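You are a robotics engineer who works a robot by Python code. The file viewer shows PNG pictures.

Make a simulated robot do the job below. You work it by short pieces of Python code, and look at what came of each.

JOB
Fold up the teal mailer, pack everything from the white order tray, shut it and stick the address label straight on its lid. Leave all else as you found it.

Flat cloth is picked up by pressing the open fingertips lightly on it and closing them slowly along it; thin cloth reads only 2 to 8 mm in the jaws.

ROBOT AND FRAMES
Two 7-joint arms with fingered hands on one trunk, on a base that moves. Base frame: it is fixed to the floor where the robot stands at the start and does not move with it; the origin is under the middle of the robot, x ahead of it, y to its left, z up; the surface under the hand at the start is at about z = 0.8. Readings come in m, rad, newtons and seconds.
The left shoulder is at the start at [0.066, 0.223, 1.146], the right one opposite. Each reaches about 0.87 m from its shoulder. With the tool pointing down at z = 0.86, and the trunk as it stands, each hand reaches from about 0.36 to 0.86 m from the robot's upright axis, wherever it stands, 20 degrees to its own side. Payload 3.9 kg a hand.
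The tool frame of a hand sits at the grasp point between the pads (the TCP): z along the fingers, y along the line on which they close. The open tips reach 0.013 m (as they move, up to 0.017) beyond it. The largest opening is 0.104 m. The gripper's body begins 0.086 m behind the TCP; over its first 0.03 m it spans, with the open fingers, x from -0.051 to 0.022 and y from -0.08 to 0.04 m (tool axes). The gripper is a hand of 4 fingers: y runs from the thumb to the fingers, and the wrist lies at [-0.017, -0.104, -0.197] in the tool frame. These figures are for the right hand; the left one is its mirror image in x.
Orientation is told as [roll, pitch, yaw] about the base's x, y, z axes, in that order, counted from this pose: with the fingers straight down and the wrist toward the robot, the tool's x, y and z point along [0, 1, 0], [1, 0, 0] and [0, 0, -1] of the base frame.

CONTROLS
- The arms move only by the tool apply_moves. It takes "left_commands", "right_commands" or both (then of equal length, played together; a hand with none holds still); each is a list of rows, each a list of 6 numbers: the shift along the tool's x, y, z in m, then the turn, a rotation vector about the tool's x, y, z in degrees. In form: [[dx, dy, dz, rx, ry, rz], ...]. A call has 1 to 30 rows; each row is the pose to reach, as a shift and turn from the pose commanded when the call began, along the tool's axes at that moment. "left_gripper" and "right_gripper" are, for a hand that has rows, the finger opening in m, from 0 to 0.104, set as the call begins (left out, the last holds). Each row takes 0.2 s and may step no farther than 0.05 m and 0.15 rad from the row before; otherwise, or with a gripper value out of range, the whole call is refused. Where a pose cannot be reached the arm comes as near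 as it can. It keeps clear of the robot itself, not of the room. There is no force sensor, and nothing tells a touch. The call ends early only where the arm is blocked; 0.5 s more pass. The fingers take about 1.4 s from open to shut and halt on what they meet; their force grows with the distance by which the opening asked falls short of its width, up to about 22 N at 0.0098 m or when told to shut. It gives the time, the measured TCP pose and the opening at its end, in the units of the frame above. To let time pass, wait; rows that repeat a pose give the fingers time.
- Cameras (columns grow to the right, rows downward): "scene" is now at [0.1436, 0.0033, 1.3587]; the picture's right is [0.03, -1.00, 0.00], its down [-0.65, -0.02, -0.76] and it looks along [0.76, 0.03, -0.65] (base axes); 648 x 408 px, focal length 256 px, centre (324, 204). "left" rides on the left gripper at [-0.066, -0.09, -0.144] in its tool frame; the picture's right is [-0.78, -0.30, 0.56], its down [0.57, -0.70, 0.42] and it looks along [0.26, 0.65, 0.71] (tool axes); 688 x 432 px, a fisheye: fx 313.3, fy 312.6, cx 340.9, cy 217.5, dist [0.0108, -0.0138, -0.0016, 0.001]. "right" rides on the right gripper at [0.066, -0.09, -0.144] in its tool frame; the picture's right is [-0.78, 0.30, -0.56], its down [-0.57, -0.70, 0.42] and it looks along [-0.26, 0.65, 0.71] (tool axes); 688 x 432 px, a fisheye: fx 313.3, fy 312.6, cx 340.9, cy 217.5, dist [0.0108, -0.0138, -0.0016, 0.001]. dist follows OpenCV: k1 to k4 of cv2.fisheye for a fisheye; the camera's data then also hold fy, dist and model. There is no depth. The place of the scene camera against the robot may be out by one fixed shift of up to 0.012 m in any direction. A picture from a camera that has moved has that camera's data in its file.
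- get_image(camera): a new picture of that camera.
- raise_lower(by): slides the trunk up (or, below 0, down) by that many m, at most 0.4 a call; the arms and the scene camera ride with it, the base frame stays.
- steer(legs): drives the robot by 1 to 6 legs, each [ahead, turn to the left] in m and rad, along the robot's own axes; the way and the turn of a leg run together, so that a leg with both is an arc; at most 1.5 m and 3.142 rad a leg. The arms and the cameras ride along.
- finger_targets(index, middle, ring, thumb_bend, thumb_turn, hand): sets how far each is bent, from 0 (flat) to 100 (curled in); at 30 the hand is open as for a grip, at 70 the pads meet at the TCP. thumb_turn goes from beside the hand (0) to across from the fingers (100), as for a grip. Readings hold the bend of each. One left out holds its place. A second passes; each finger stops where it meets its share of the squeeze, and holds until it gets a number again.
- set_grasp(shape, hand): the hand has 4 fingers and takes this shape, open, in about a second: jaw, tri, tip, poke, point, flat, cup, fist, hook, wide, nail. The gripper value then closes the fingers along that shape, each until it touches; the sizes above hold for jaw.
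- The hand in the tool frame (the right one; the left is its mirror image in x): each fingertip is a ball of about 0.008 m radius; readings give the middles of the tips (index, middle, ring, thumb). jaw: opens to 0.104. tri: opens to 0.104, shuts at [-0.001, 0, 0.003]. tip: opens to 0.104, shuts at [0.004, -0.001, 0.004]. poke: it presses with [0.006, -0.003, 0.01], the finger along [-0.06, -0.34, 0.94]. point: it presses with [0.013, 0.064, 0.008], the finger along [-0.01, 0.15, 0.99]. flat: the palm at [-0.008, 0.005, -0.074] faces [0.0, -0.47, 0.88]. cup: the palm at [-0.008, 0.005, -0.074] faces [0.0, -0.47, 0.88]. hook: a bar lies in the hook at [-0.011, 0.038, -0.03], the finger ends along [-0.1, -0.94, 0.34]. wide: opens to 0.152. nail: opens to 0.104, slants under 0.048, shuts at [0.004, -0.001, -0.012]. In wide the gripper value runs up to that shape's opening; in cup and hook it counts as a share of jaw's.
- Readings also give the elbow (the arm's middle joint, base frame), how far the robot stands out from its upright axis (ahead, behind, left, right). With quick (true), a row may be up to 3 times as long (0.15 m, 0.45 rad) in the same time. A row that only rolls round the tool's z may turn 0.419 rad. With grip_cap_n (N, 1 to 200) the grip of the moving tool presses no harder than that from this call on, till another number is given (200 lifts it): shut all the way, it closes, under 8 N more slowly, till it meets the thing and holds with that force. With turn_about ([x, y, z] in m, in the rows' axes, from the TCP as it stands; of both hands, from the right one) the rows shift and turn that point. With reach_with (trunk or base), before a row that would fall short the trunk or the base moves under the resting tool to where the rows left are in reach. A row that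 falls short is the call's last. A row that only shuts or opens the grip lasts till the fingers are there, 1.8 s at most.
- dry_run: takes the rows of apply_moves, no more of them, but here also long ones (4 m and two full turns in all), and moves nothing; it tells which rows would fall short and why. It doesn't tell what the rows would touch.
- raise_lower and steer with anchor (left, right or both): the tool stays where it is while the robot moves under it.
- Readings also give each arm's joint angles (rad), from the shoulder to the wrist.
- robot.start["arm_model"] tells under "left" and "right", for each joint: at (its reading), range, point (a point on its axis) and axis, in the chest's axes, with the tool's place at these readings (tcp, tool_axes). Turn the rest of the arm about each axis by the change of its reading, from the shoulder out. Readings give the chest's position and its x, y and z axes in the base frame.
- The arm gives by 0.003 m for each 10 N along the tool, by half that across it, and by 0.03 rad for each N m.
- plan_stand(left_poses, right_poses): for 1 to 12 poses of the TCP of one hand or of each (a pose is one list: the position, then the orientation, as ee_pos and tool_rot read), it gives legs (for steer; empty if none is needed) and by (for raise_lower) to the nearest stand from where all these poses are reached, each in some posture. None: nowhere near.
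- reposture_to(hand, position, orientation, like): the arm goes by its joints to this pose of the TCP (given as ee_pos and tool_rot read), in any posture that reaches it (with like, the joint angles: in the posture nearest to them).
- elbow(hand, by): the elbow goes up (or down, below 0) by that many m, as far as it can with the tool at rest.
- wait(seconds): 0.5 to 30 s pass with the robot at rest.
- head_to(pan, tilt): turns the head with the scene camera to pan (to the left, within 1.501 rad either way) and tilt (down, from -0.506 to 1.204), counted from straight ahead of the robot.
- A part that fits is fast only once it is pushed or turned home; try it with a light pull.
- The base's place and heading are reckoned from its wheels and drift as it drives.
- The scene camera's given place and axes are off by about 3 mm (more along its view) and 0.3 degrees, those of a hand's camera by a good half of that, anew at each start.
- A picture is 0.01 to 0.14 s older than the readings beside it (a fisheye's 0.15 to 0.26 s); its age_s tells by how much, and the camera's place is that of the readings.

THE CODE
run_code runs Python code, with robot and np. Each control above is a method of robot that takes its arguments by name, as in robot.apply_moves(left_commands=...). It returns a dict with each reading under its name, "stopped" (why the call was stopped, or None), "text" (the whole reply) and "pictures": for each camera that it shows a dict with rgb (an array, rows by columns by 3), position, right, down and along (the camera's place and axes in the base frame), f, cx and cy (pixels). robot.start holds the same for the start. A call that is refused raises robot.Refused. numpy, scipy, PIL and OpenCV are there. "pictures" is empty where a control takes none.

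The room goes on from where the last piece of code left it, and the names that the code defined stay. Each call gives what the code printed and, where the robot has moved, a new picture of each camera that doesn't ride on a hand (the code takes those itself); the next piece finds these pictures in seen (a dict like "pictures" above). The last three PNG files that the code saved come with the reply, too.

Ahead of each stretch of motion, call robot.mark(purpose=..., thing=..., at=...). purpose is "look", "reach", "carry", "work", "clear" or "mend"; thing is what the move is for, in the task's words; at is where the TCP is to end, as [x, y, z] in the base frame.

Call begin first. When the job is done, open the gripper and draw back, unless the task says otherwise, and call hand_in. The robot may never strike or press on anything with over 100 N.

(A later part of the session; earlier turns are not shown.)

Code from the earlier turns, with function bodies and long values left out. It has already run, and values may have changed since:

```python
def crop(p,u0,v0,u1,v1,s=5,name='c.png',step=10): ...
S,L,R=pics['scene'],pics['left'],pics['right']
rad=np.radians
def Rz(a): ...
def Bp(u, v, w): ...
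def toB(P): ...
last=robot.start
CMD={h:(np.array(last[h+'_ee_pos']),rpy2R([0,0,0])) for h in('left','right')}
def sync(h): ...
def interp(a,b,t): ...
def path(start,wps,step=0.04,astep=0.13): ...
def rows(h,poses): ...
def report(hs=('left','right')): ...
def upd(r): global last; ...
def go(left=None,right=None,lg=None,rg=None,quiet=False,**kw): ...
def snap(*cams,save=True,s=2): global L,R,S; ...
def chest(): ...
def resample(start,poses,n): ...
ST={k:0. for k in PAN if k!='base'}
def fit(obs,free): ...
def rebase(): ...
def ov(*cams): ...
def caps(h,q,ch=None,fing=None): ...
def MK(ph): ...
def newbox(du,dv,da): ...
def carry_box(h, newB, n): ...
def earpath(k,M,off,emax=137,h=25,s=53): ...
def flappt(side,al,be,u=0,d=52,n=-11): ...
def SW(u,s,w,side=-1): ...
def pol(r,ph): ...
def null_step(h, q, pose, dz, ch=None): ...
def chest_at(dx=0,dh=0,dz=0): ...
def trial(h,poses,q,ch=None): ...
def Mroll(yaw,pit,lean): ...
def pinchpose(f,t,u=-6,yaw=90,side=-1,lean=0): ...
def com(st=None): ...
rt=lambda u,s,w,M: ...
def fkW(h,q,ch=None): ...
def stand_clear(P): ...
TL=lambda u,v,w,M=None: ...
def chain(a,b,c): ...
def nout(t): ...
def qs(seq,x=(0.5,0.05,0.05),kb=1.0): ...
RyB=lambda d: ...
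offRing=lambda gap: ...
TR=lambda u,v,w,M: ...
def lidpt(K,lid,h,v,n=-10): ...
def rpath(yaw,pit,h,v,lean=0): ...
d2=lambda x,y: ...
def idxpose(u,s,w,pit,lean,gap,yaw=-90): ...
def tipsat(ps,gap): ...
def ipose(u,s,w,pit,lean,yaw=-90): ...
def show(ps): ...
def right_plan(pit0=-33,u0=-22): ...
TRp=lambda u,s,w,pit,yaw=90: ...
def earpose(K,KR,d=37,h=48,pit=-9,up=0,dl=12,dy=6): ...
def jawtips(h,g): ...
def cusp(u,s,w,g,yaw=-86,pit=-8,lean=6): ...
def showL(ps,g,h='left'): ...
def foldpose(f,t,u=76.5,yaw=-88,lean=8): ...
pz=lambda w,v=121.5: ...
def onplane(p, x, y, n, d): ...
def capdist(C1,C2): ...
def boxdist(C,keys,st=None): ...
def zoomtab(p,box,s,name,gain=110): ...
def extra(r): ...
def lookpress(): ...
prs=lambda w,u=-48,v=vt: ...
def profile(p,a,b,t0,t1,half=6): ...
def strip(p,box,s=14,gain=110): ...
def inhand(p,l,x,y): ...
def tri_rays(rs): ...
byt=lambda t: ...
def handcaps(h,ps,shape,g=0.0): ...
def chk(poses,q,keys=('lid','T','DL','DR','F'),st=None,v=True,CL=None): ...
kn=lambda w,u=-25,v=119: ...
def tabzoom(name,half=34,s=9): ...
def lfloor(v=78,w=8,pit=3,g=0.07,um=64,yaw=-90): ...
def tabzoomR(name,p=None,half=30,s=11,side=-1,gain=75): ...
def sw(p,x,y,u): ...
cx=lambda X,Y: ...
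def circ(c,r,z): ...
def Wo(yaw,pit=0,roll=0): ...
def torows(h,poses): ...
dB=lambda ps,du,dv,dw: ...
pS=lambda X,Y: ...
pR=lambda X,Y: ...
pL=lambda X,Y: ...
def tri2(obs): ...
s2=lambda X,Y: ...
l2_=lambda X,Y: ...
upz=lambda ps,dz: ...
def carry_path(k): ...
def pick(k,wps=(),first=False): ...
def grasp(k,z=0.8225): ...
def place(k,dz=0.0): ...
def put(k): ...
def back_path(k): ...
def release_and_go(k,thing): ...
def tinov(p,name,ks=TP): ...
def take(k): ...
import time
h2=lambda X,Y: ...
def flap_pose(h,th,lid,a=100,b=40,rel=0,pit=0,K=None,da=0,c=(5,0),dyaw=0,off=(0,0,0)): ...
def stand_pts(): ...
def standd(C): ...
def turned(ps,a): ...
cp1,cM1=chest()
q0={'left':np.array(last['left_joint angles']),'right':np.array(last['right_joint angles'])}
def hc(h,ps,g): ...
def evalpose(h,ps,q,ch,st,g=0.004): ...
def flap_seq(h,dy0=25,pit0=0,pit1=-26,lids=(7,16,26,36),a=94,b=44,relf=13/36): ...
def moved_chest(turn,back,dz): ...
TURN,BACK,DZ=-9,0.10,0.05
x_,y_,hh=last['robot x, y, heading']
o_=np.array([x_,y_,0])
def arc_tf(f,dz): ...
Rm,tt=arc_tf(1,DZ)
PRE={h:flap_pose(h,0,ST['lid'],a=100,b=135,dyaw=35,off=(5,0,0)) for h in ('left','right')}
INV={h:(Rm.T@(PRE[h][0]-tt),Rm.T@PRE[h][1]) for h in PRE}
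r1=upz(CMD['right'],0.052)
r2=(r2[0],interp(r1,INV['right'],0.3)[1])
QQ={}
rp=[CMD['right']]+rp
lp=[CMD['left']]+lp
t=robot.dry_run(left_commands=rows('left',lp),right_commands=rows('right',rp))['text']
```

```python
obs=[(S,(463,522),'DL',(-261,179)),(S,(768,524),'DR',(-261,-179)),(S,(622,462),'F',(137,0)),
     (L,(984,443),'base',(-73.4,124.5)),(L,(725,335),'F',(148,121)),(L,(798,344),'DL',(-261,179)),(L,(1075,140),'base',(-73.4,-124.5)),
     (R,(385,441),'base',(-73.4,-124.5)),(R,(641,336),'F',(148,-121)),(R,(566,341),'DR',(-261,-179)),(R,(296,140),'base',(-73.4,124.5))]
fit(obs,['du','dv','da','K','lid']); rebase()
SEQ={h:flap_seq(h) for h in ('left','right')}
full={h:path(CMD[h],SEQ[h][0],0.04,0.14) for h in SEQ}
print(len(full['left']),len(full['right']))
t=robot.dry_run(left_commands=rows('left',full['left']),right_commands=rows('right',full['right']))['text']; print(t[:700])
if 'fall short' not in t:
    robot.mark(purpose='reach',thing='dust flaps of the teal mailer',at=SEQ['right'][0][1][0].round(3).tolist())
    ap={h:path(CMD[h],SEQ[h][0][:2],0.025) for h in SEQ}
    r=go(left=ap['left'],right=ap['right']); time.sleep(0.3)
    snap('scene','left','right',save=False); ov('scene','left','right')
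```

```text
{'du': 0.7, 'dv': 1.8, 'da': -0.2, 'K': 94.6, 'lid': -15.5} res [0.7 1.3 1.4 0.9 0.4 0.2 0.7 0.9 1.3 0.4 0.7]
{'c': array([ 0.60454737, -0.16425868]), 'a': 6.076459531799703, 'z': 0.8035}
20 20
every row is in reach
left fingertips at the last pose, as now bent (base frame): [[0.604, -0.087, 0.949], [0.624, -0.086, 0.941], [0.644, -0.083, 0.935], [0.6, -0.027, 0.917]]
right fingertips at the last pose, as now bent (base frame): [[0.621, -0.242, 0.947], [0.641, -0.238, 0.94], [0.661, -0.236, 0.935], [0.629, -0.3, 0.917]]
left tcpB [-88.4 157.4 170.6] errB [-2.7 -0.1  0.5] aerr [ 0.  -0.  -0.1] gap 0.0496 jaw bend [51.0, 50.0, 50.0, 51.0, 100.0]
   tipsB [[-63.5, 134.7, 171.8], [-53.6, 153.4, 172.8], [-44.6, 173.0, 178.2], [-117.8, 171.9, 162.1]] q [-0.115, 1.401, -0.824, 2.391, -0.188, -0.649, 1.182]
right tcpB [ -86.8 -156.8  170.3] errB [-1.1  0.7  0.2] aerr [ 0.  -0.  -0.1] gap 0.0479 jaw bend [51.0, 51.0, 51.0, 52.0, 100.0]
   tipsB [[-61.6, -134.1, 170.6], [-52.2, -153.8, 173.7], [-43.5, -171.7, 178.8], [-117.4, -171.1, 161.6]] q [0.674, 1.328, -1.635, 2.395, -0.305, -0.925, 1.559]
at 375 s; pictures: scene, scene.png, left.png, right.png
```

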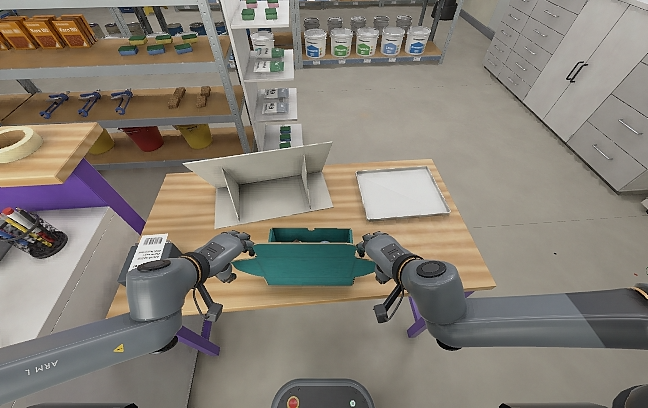

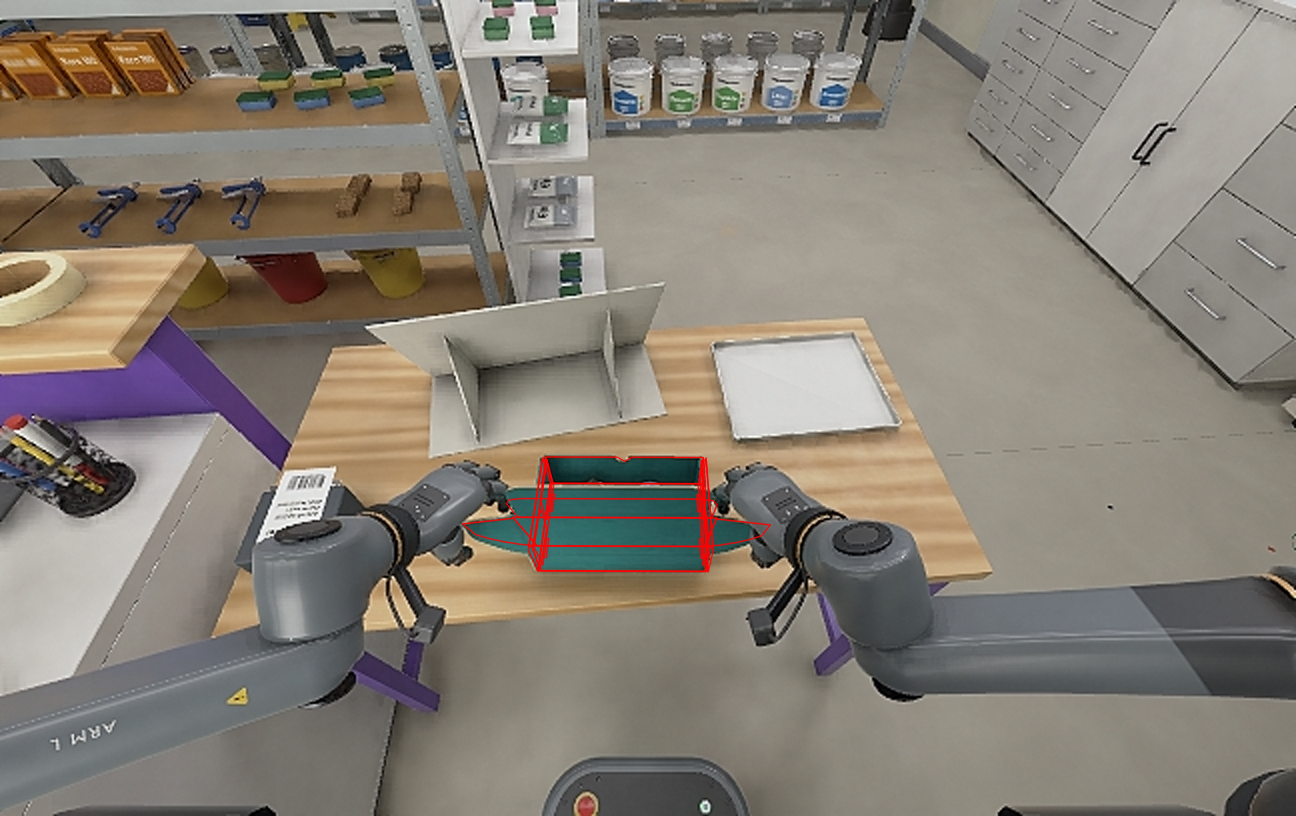

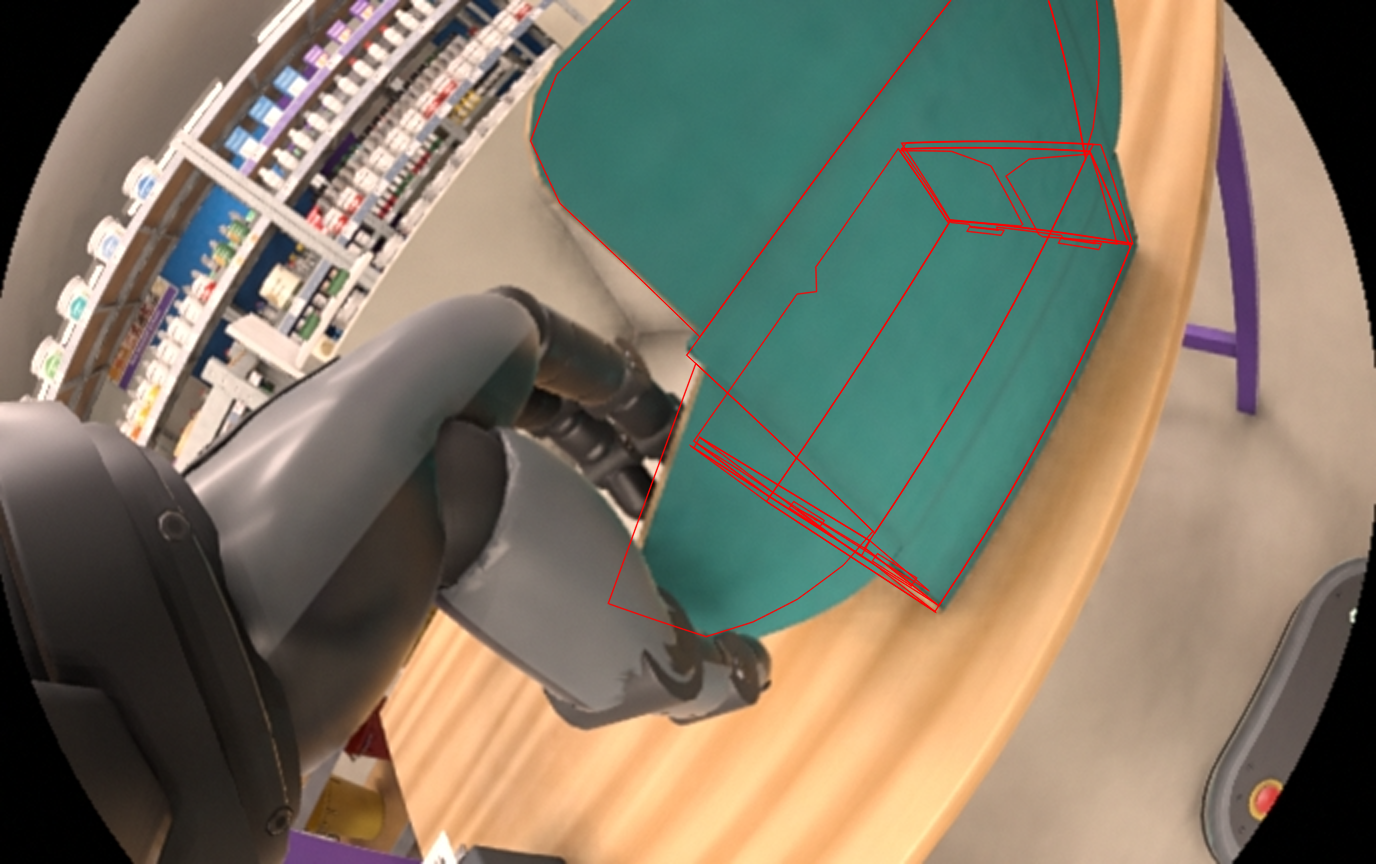

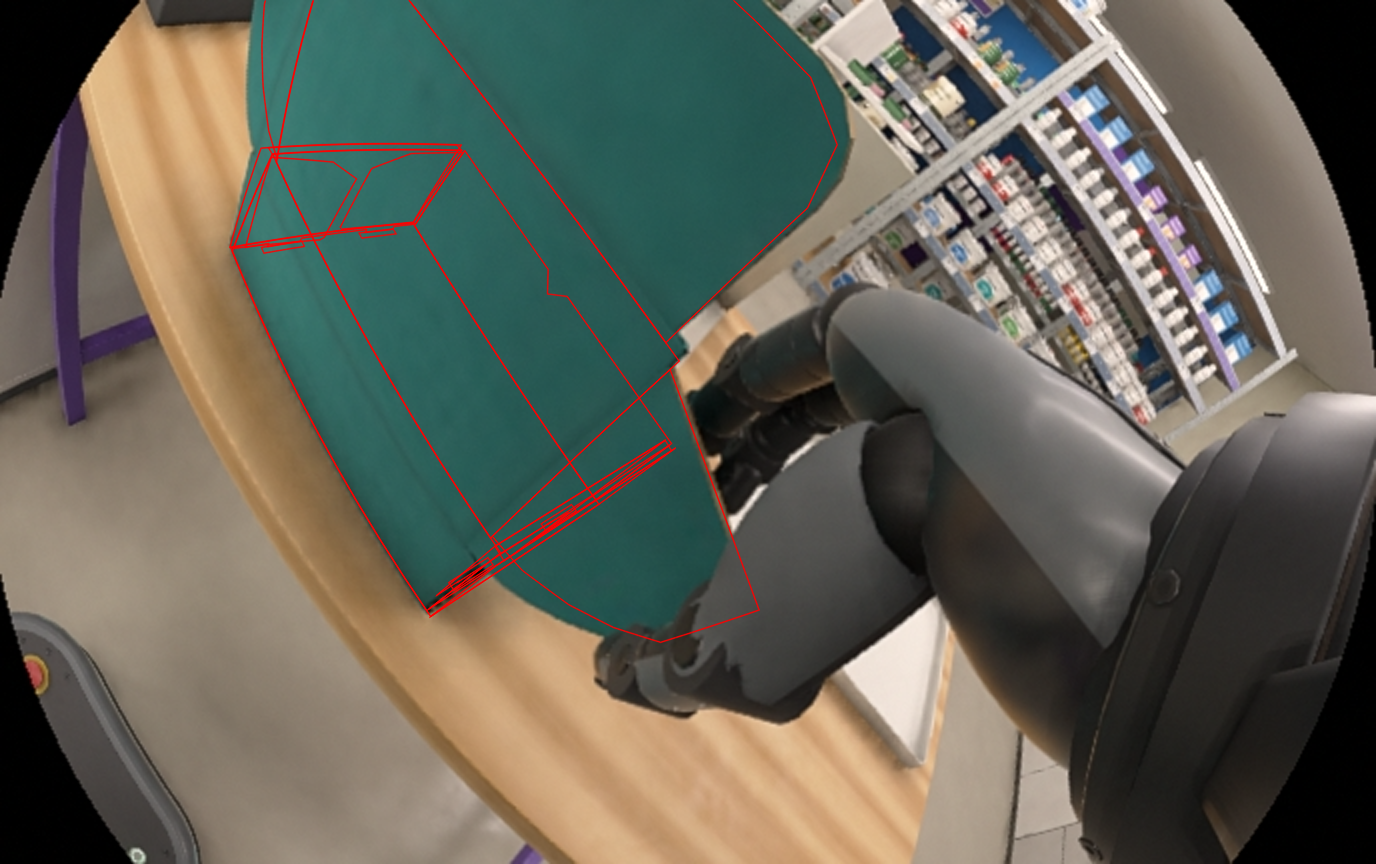

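```python
ST.update(K=87.5,lid=-3.2)
SEQ={h:flap_seq(h) for h in ('left','right')}
robot.mark(purpose='work',thing='dust flaps of the teal mailer',at=SEQ['right'][0][7][0].round(3).tolist())
a1={h:resample(CMD[h],[SEQ[h][0][2]],4) for h in SEQ}
r=go(left=a1['left'],right=a1['right'],lg=0.0,rg=0.0,grip_cap_n=10)
if max(last['left_finger_gap'],last['right_finger_gap'])<0.012:
    a2={h:path(CMD[h],SEQ[h][0][3:6],0.02,0.1) for h in SEQ}
    r=go(left=a2['left'],right=a2['right'])
    ST.update(DL=66,DR=66)
time.sleep(0.3); snap('scene','left','right',save=False); ov('scene','left','right')
```

```text
left tcpB [-72.4 153.4 173.1] errB [-1.1 -1.5  0.1] aerr [ 0.3 -0.   0. ] gap 0.0227 jaw bend [62.0, 62.0, 64.0, 60.0, 100.0]
   tipsB [[-60.2, 138.9, 170.6], [-51.5, 155.8, 171.2], [-45.2, 174.5, 174.6], [-92.2, 163.0, 168.6]] q [0.054, 1.417, -0.892, 2.398, 0.07, -0.702, 1.08]
right tcpB [ -71.9 -155.6  173.9] errB [-0.6 -0.8  0.9] aerr [ 0.  -0.2 -0.1] gap 0.0211 jaw bend [63.0, 63.0, 63.0, 61.0, 100.0]
   tipsB [[-60.7, -141.5, 170.8], [-51.0, -157.8, 171.8], [-43.4, -176.8, 176.5], [-91.6, -164.3, 168.2]] q [0.763, 1.323, -1.618, 2.388, -0.08, -0.892, 1.482]
at 378 s; pictures: scene, scene.png, left.png, right.png
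```

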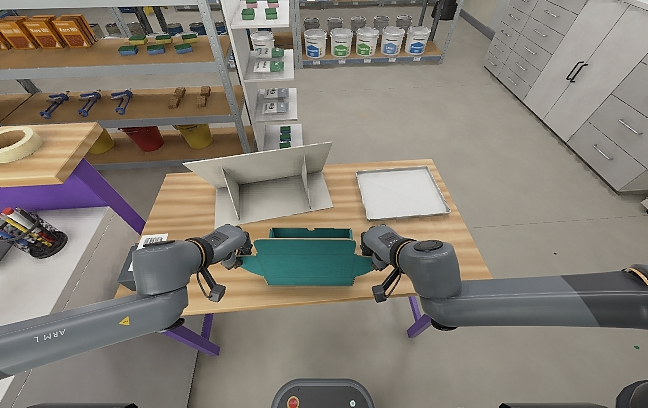

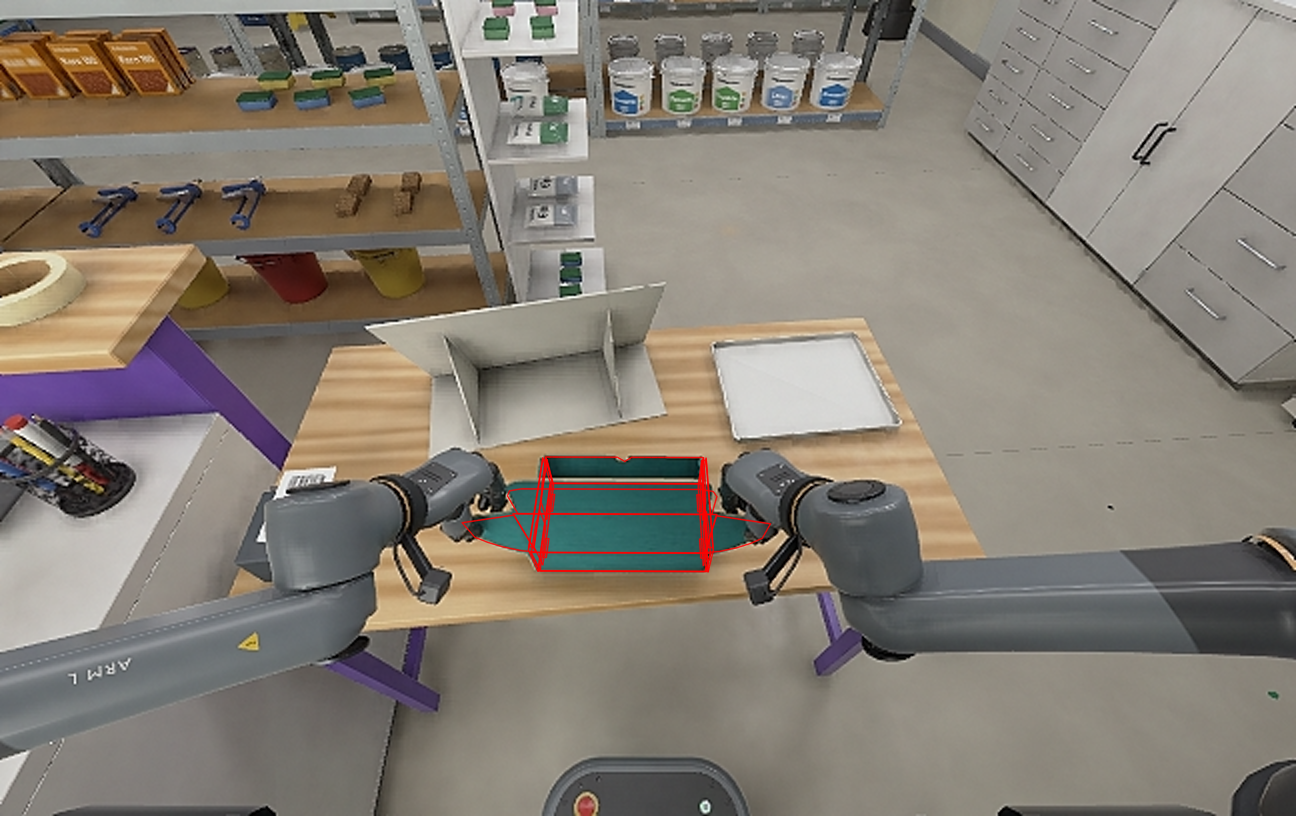

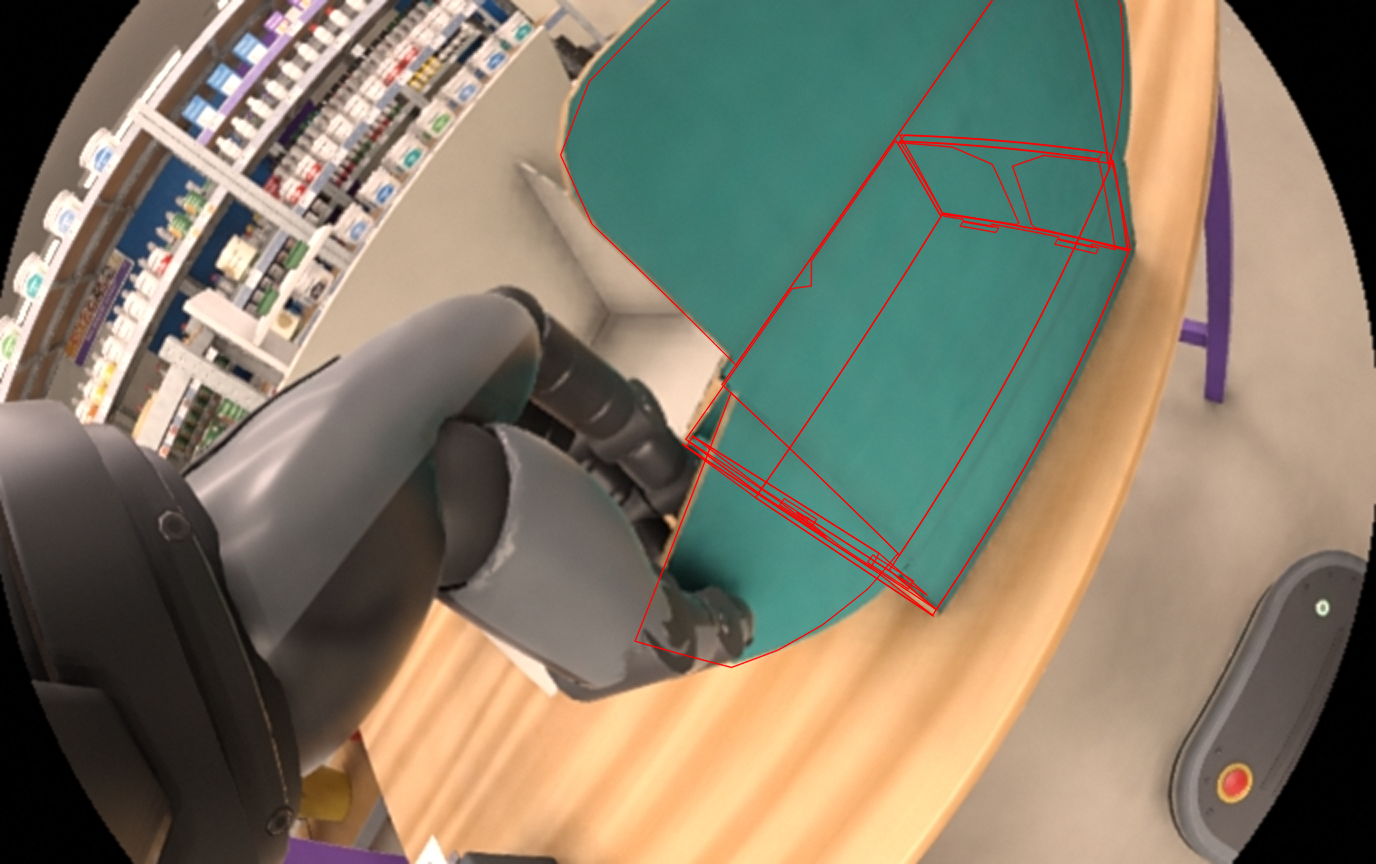

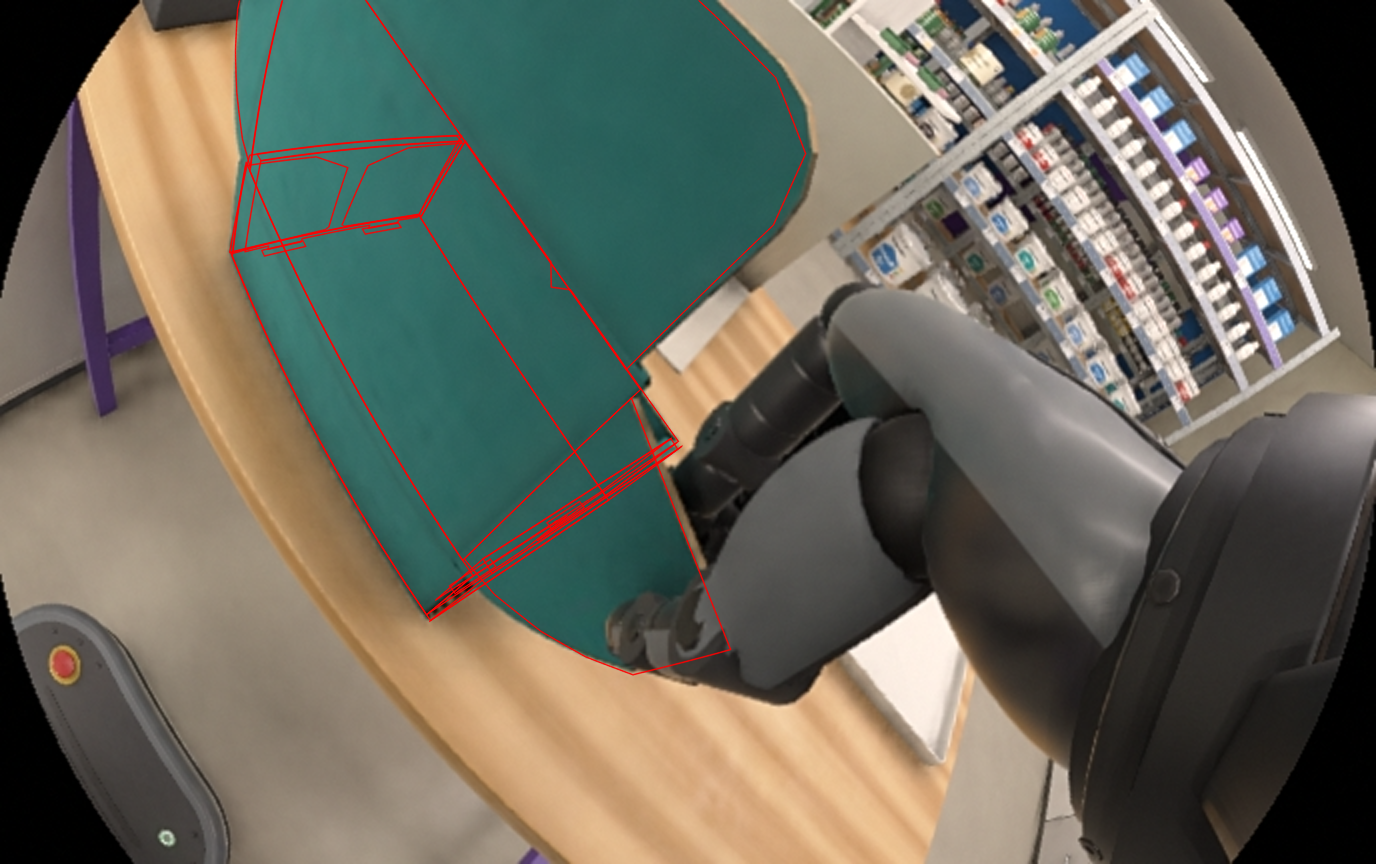

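```python
r=robot.get_image(camera='right'); print({k:v for k,v in r.items() if k not in ('pictures','text')}); print(r['text'][:600])
snap('scene','left','right',save=False); ov('left','right'); crop(S,200,200,420,310,6,'a.png')
```

```text
{'stopped': None, 'taken': ''}
taken
at 379 s; pictures: left.png, right.png, a.png
```

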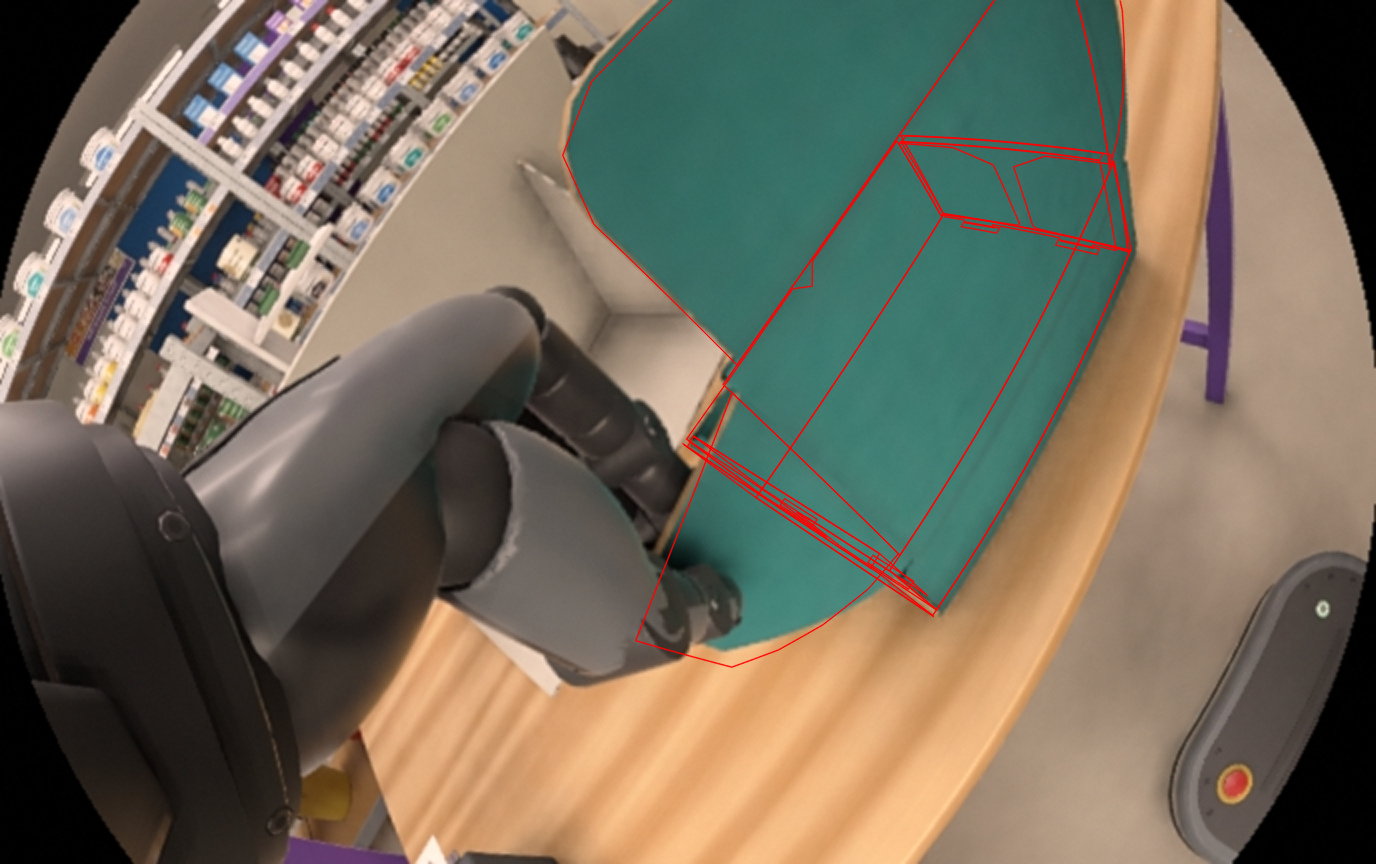

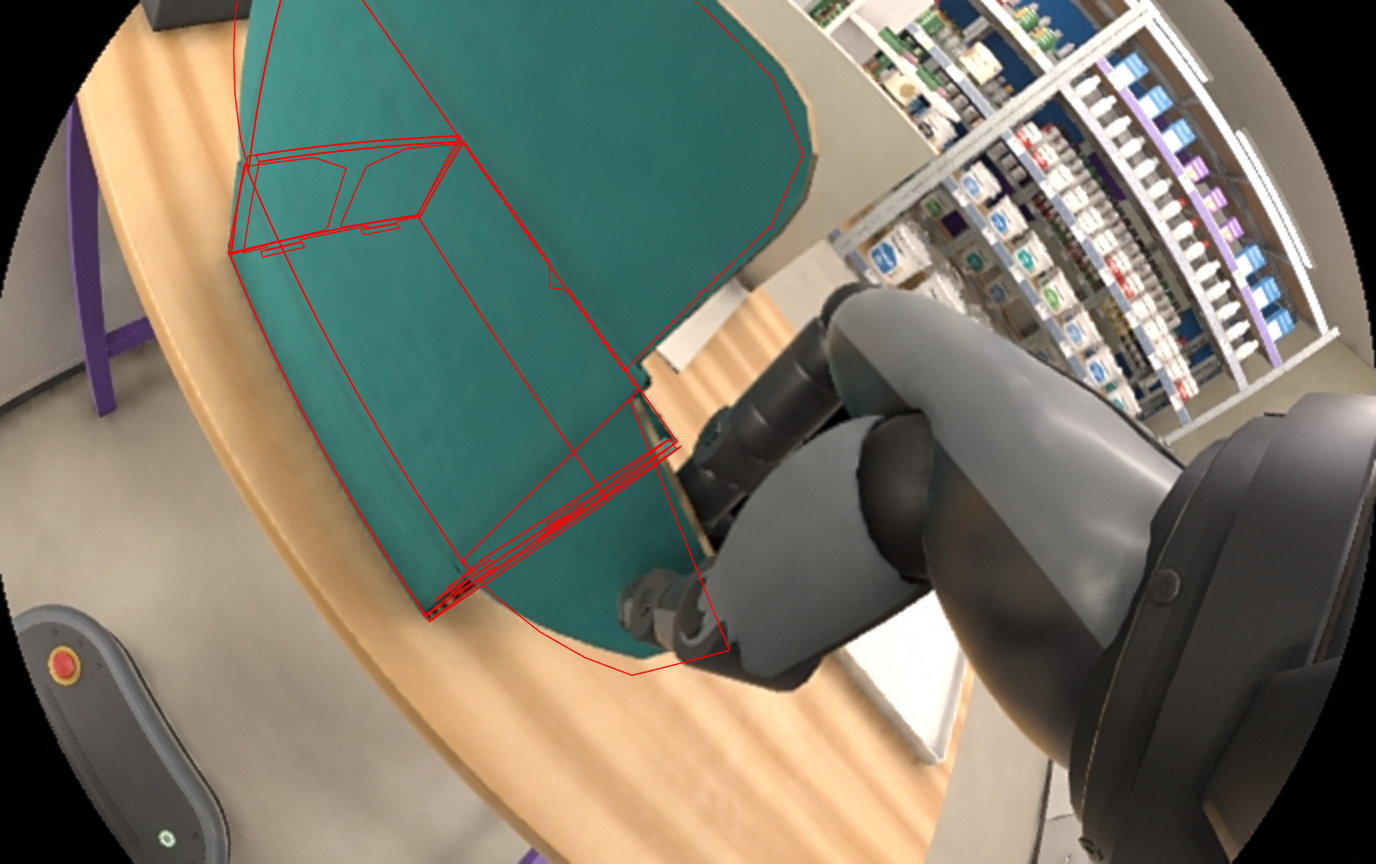

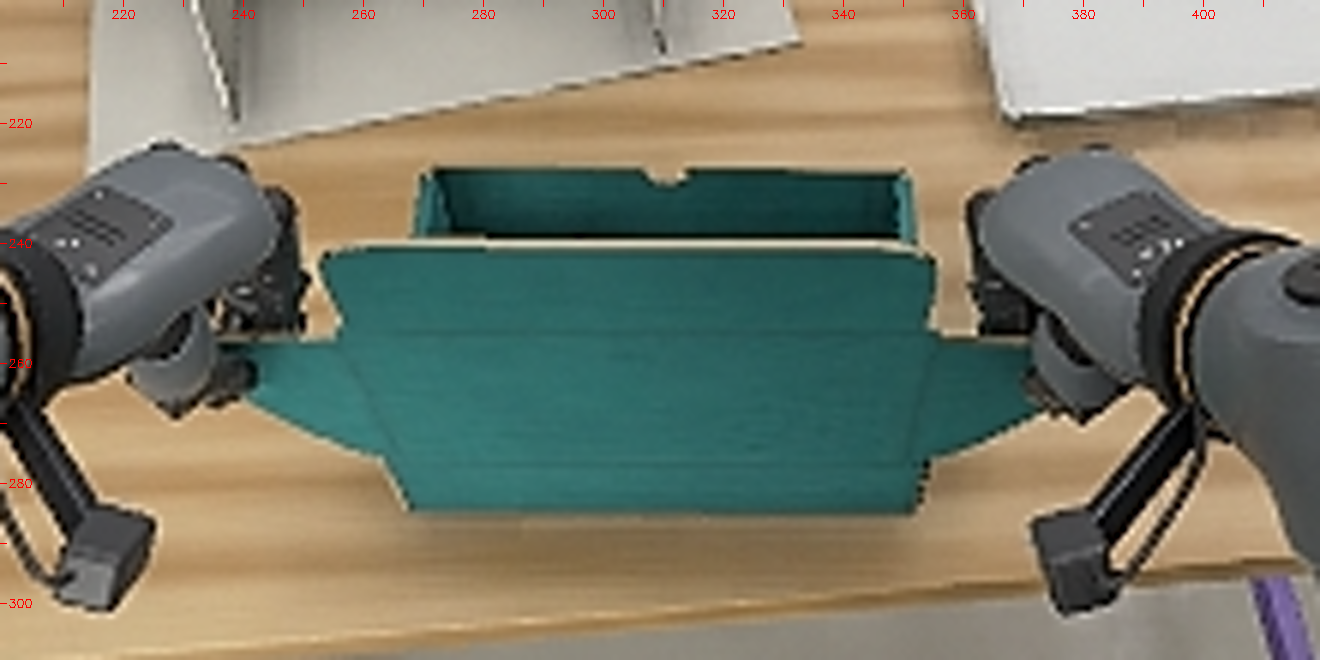

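```python
a2={h:path(CMD[h],SEQ[h][0][3:6],0.02,0.11) for h in SEQ}
r=go(left=a2['left'],right=a2['right'])
ST.update(DL=66,DR=66)
time.sleep(0.3); snap('scene','left','right',save=False); ov('left','right'); crop(S,200,200,420,310,6,'a.png')
```

```text
left tcpB [-46.9 132.9 177.7] errB [-0.3  0.8  2.3] aerr [0.2 0.2 0.1] gap 0.0002 jaw bend [71.0, 72.0, 72.0, 66.0, 100.0]
   tipsB [[-50.9, 126.9, 174.5], [-35.8, 135.6, 175.4], [-20.7, 143.7, 180.4], [-51.4, 142.3, 170.8]] q [0.689, 1.55, -1.506, 2.154, 0.267, 0.131, 0.606]
right tcpB [ -47.3 -132.7  176.1] errB [-0.6 -0.6  0.7] aerr [-0.3 -0.1 -0.2] gap 0.0 jaw bend [71.0, 72.0, 72.0, 64.0, 100.0]
   tipsB [[-52.6, -128.2, 172.8], [-36.6, -136.7, 174.9], [-21.7, -145.5, 178.7], [-51.6, -146.0, 168.8]] q [0.698, 1.363, -1.475, 2.091, -0.346, -0.007, 1.234]
at 381 s; pictures: scene, left.png, right.png, a.png
```

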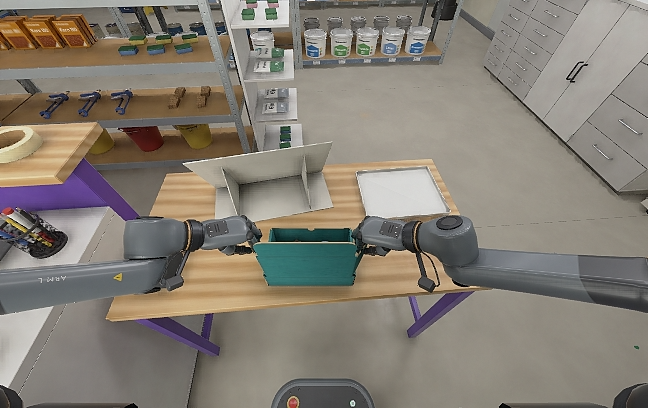

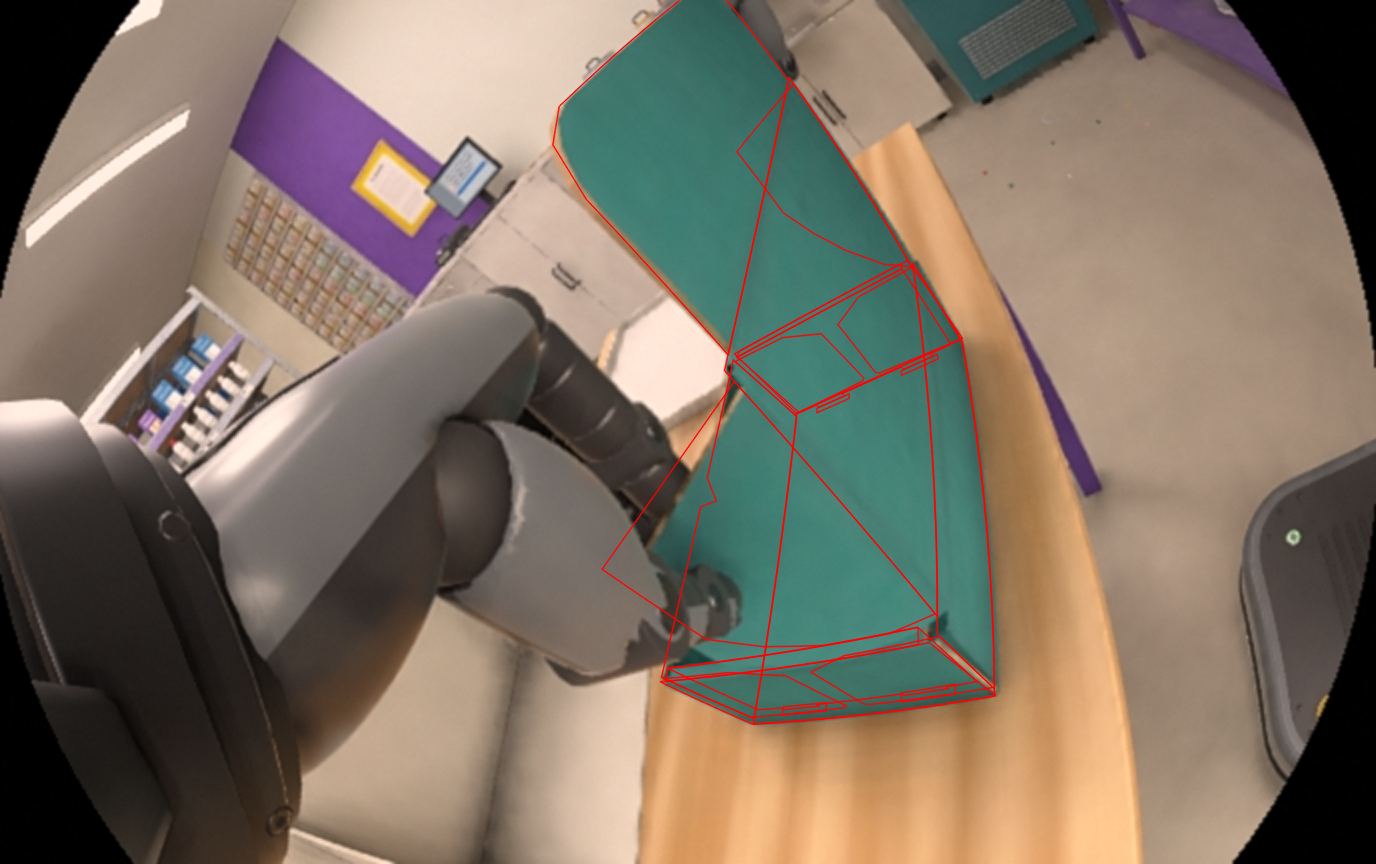

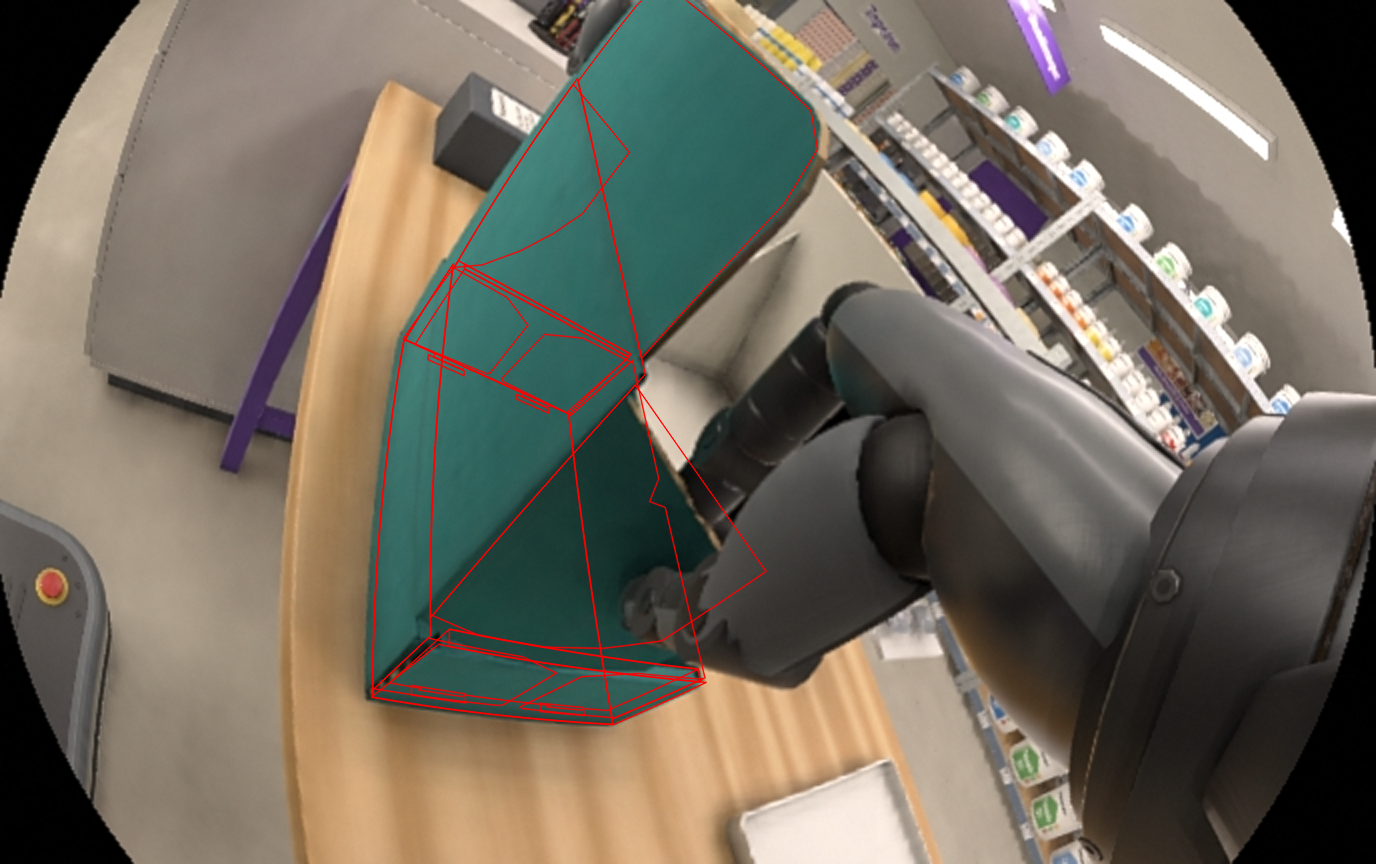

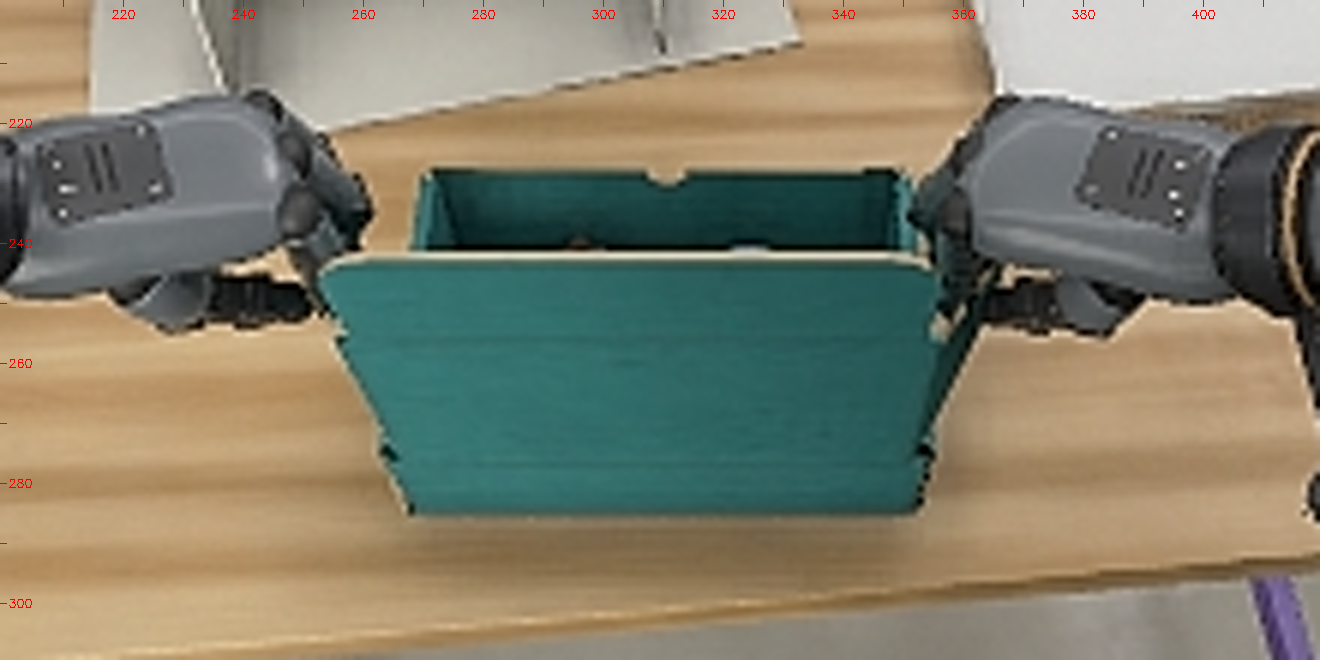

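```python
TH=102
def fp(h,th,l_,K=None,relf=13/36,pit=-26,dyaw=-9): return flap_pose(h,th,l_,a=95,b=44,K=K,rel=-max(l_,0)*relf,pit=pit,dyaw=dyaw)
a3={h:path(CMD[h],[fp(h,84,-3.2,pit=-21,dyaw=-5),fp(h,TH,-1),fp(h,TH,6,K=88.5)],0.02,0.11) for h in SEQ}
r=go(left=a3['left'],right=a3['right'])
ST.update(DL=97,DR=97,K=88.5,lid=6)
time.sleep(0.3); snap('scene','left','right',save=False); ov('left','right'); crop(S,200,200,420,310,6,'a.png')
```

```text
left tcpB [-26.7 104.2 169.7] errB [-1.8 -1.5  0.6] aerr [ 0.5  0.1 -0.1] gap 0.0003 jaw bend [71.0, 72.0, 72.0, 65.0, 100.0]
   tipsB [[-33.4, 100.4, 167.8], [-15.7, 101.2, 167.0], [1.7, 101.4, 168.8], [-28.3, 115.8, 161.3]] q [1.096, 1.234, -1.868, 1.609, -0.007, 0.852, 0.883]
right tcpB [ -24.8 -107.1  171.4] errB [ 0.  -1.5  2.3] aerr [-0.9 -0.3 -0.3] gap 0.0 jaw bend [70.0, 72.0, 72.0, 64.0, 100.0]
   tipsB [[-32.0, -103.8, 168.8], [-14.3, -104.4, 169.2], [3.8, -106.5, 170.1], [-25.4, -121.7, 161.2]] q [0.855, 1.105, -1.491, 1.604, -0.356, 0.737, 1.189]
at 383 s; pictures: scene, left.png, right.png, a.png
```

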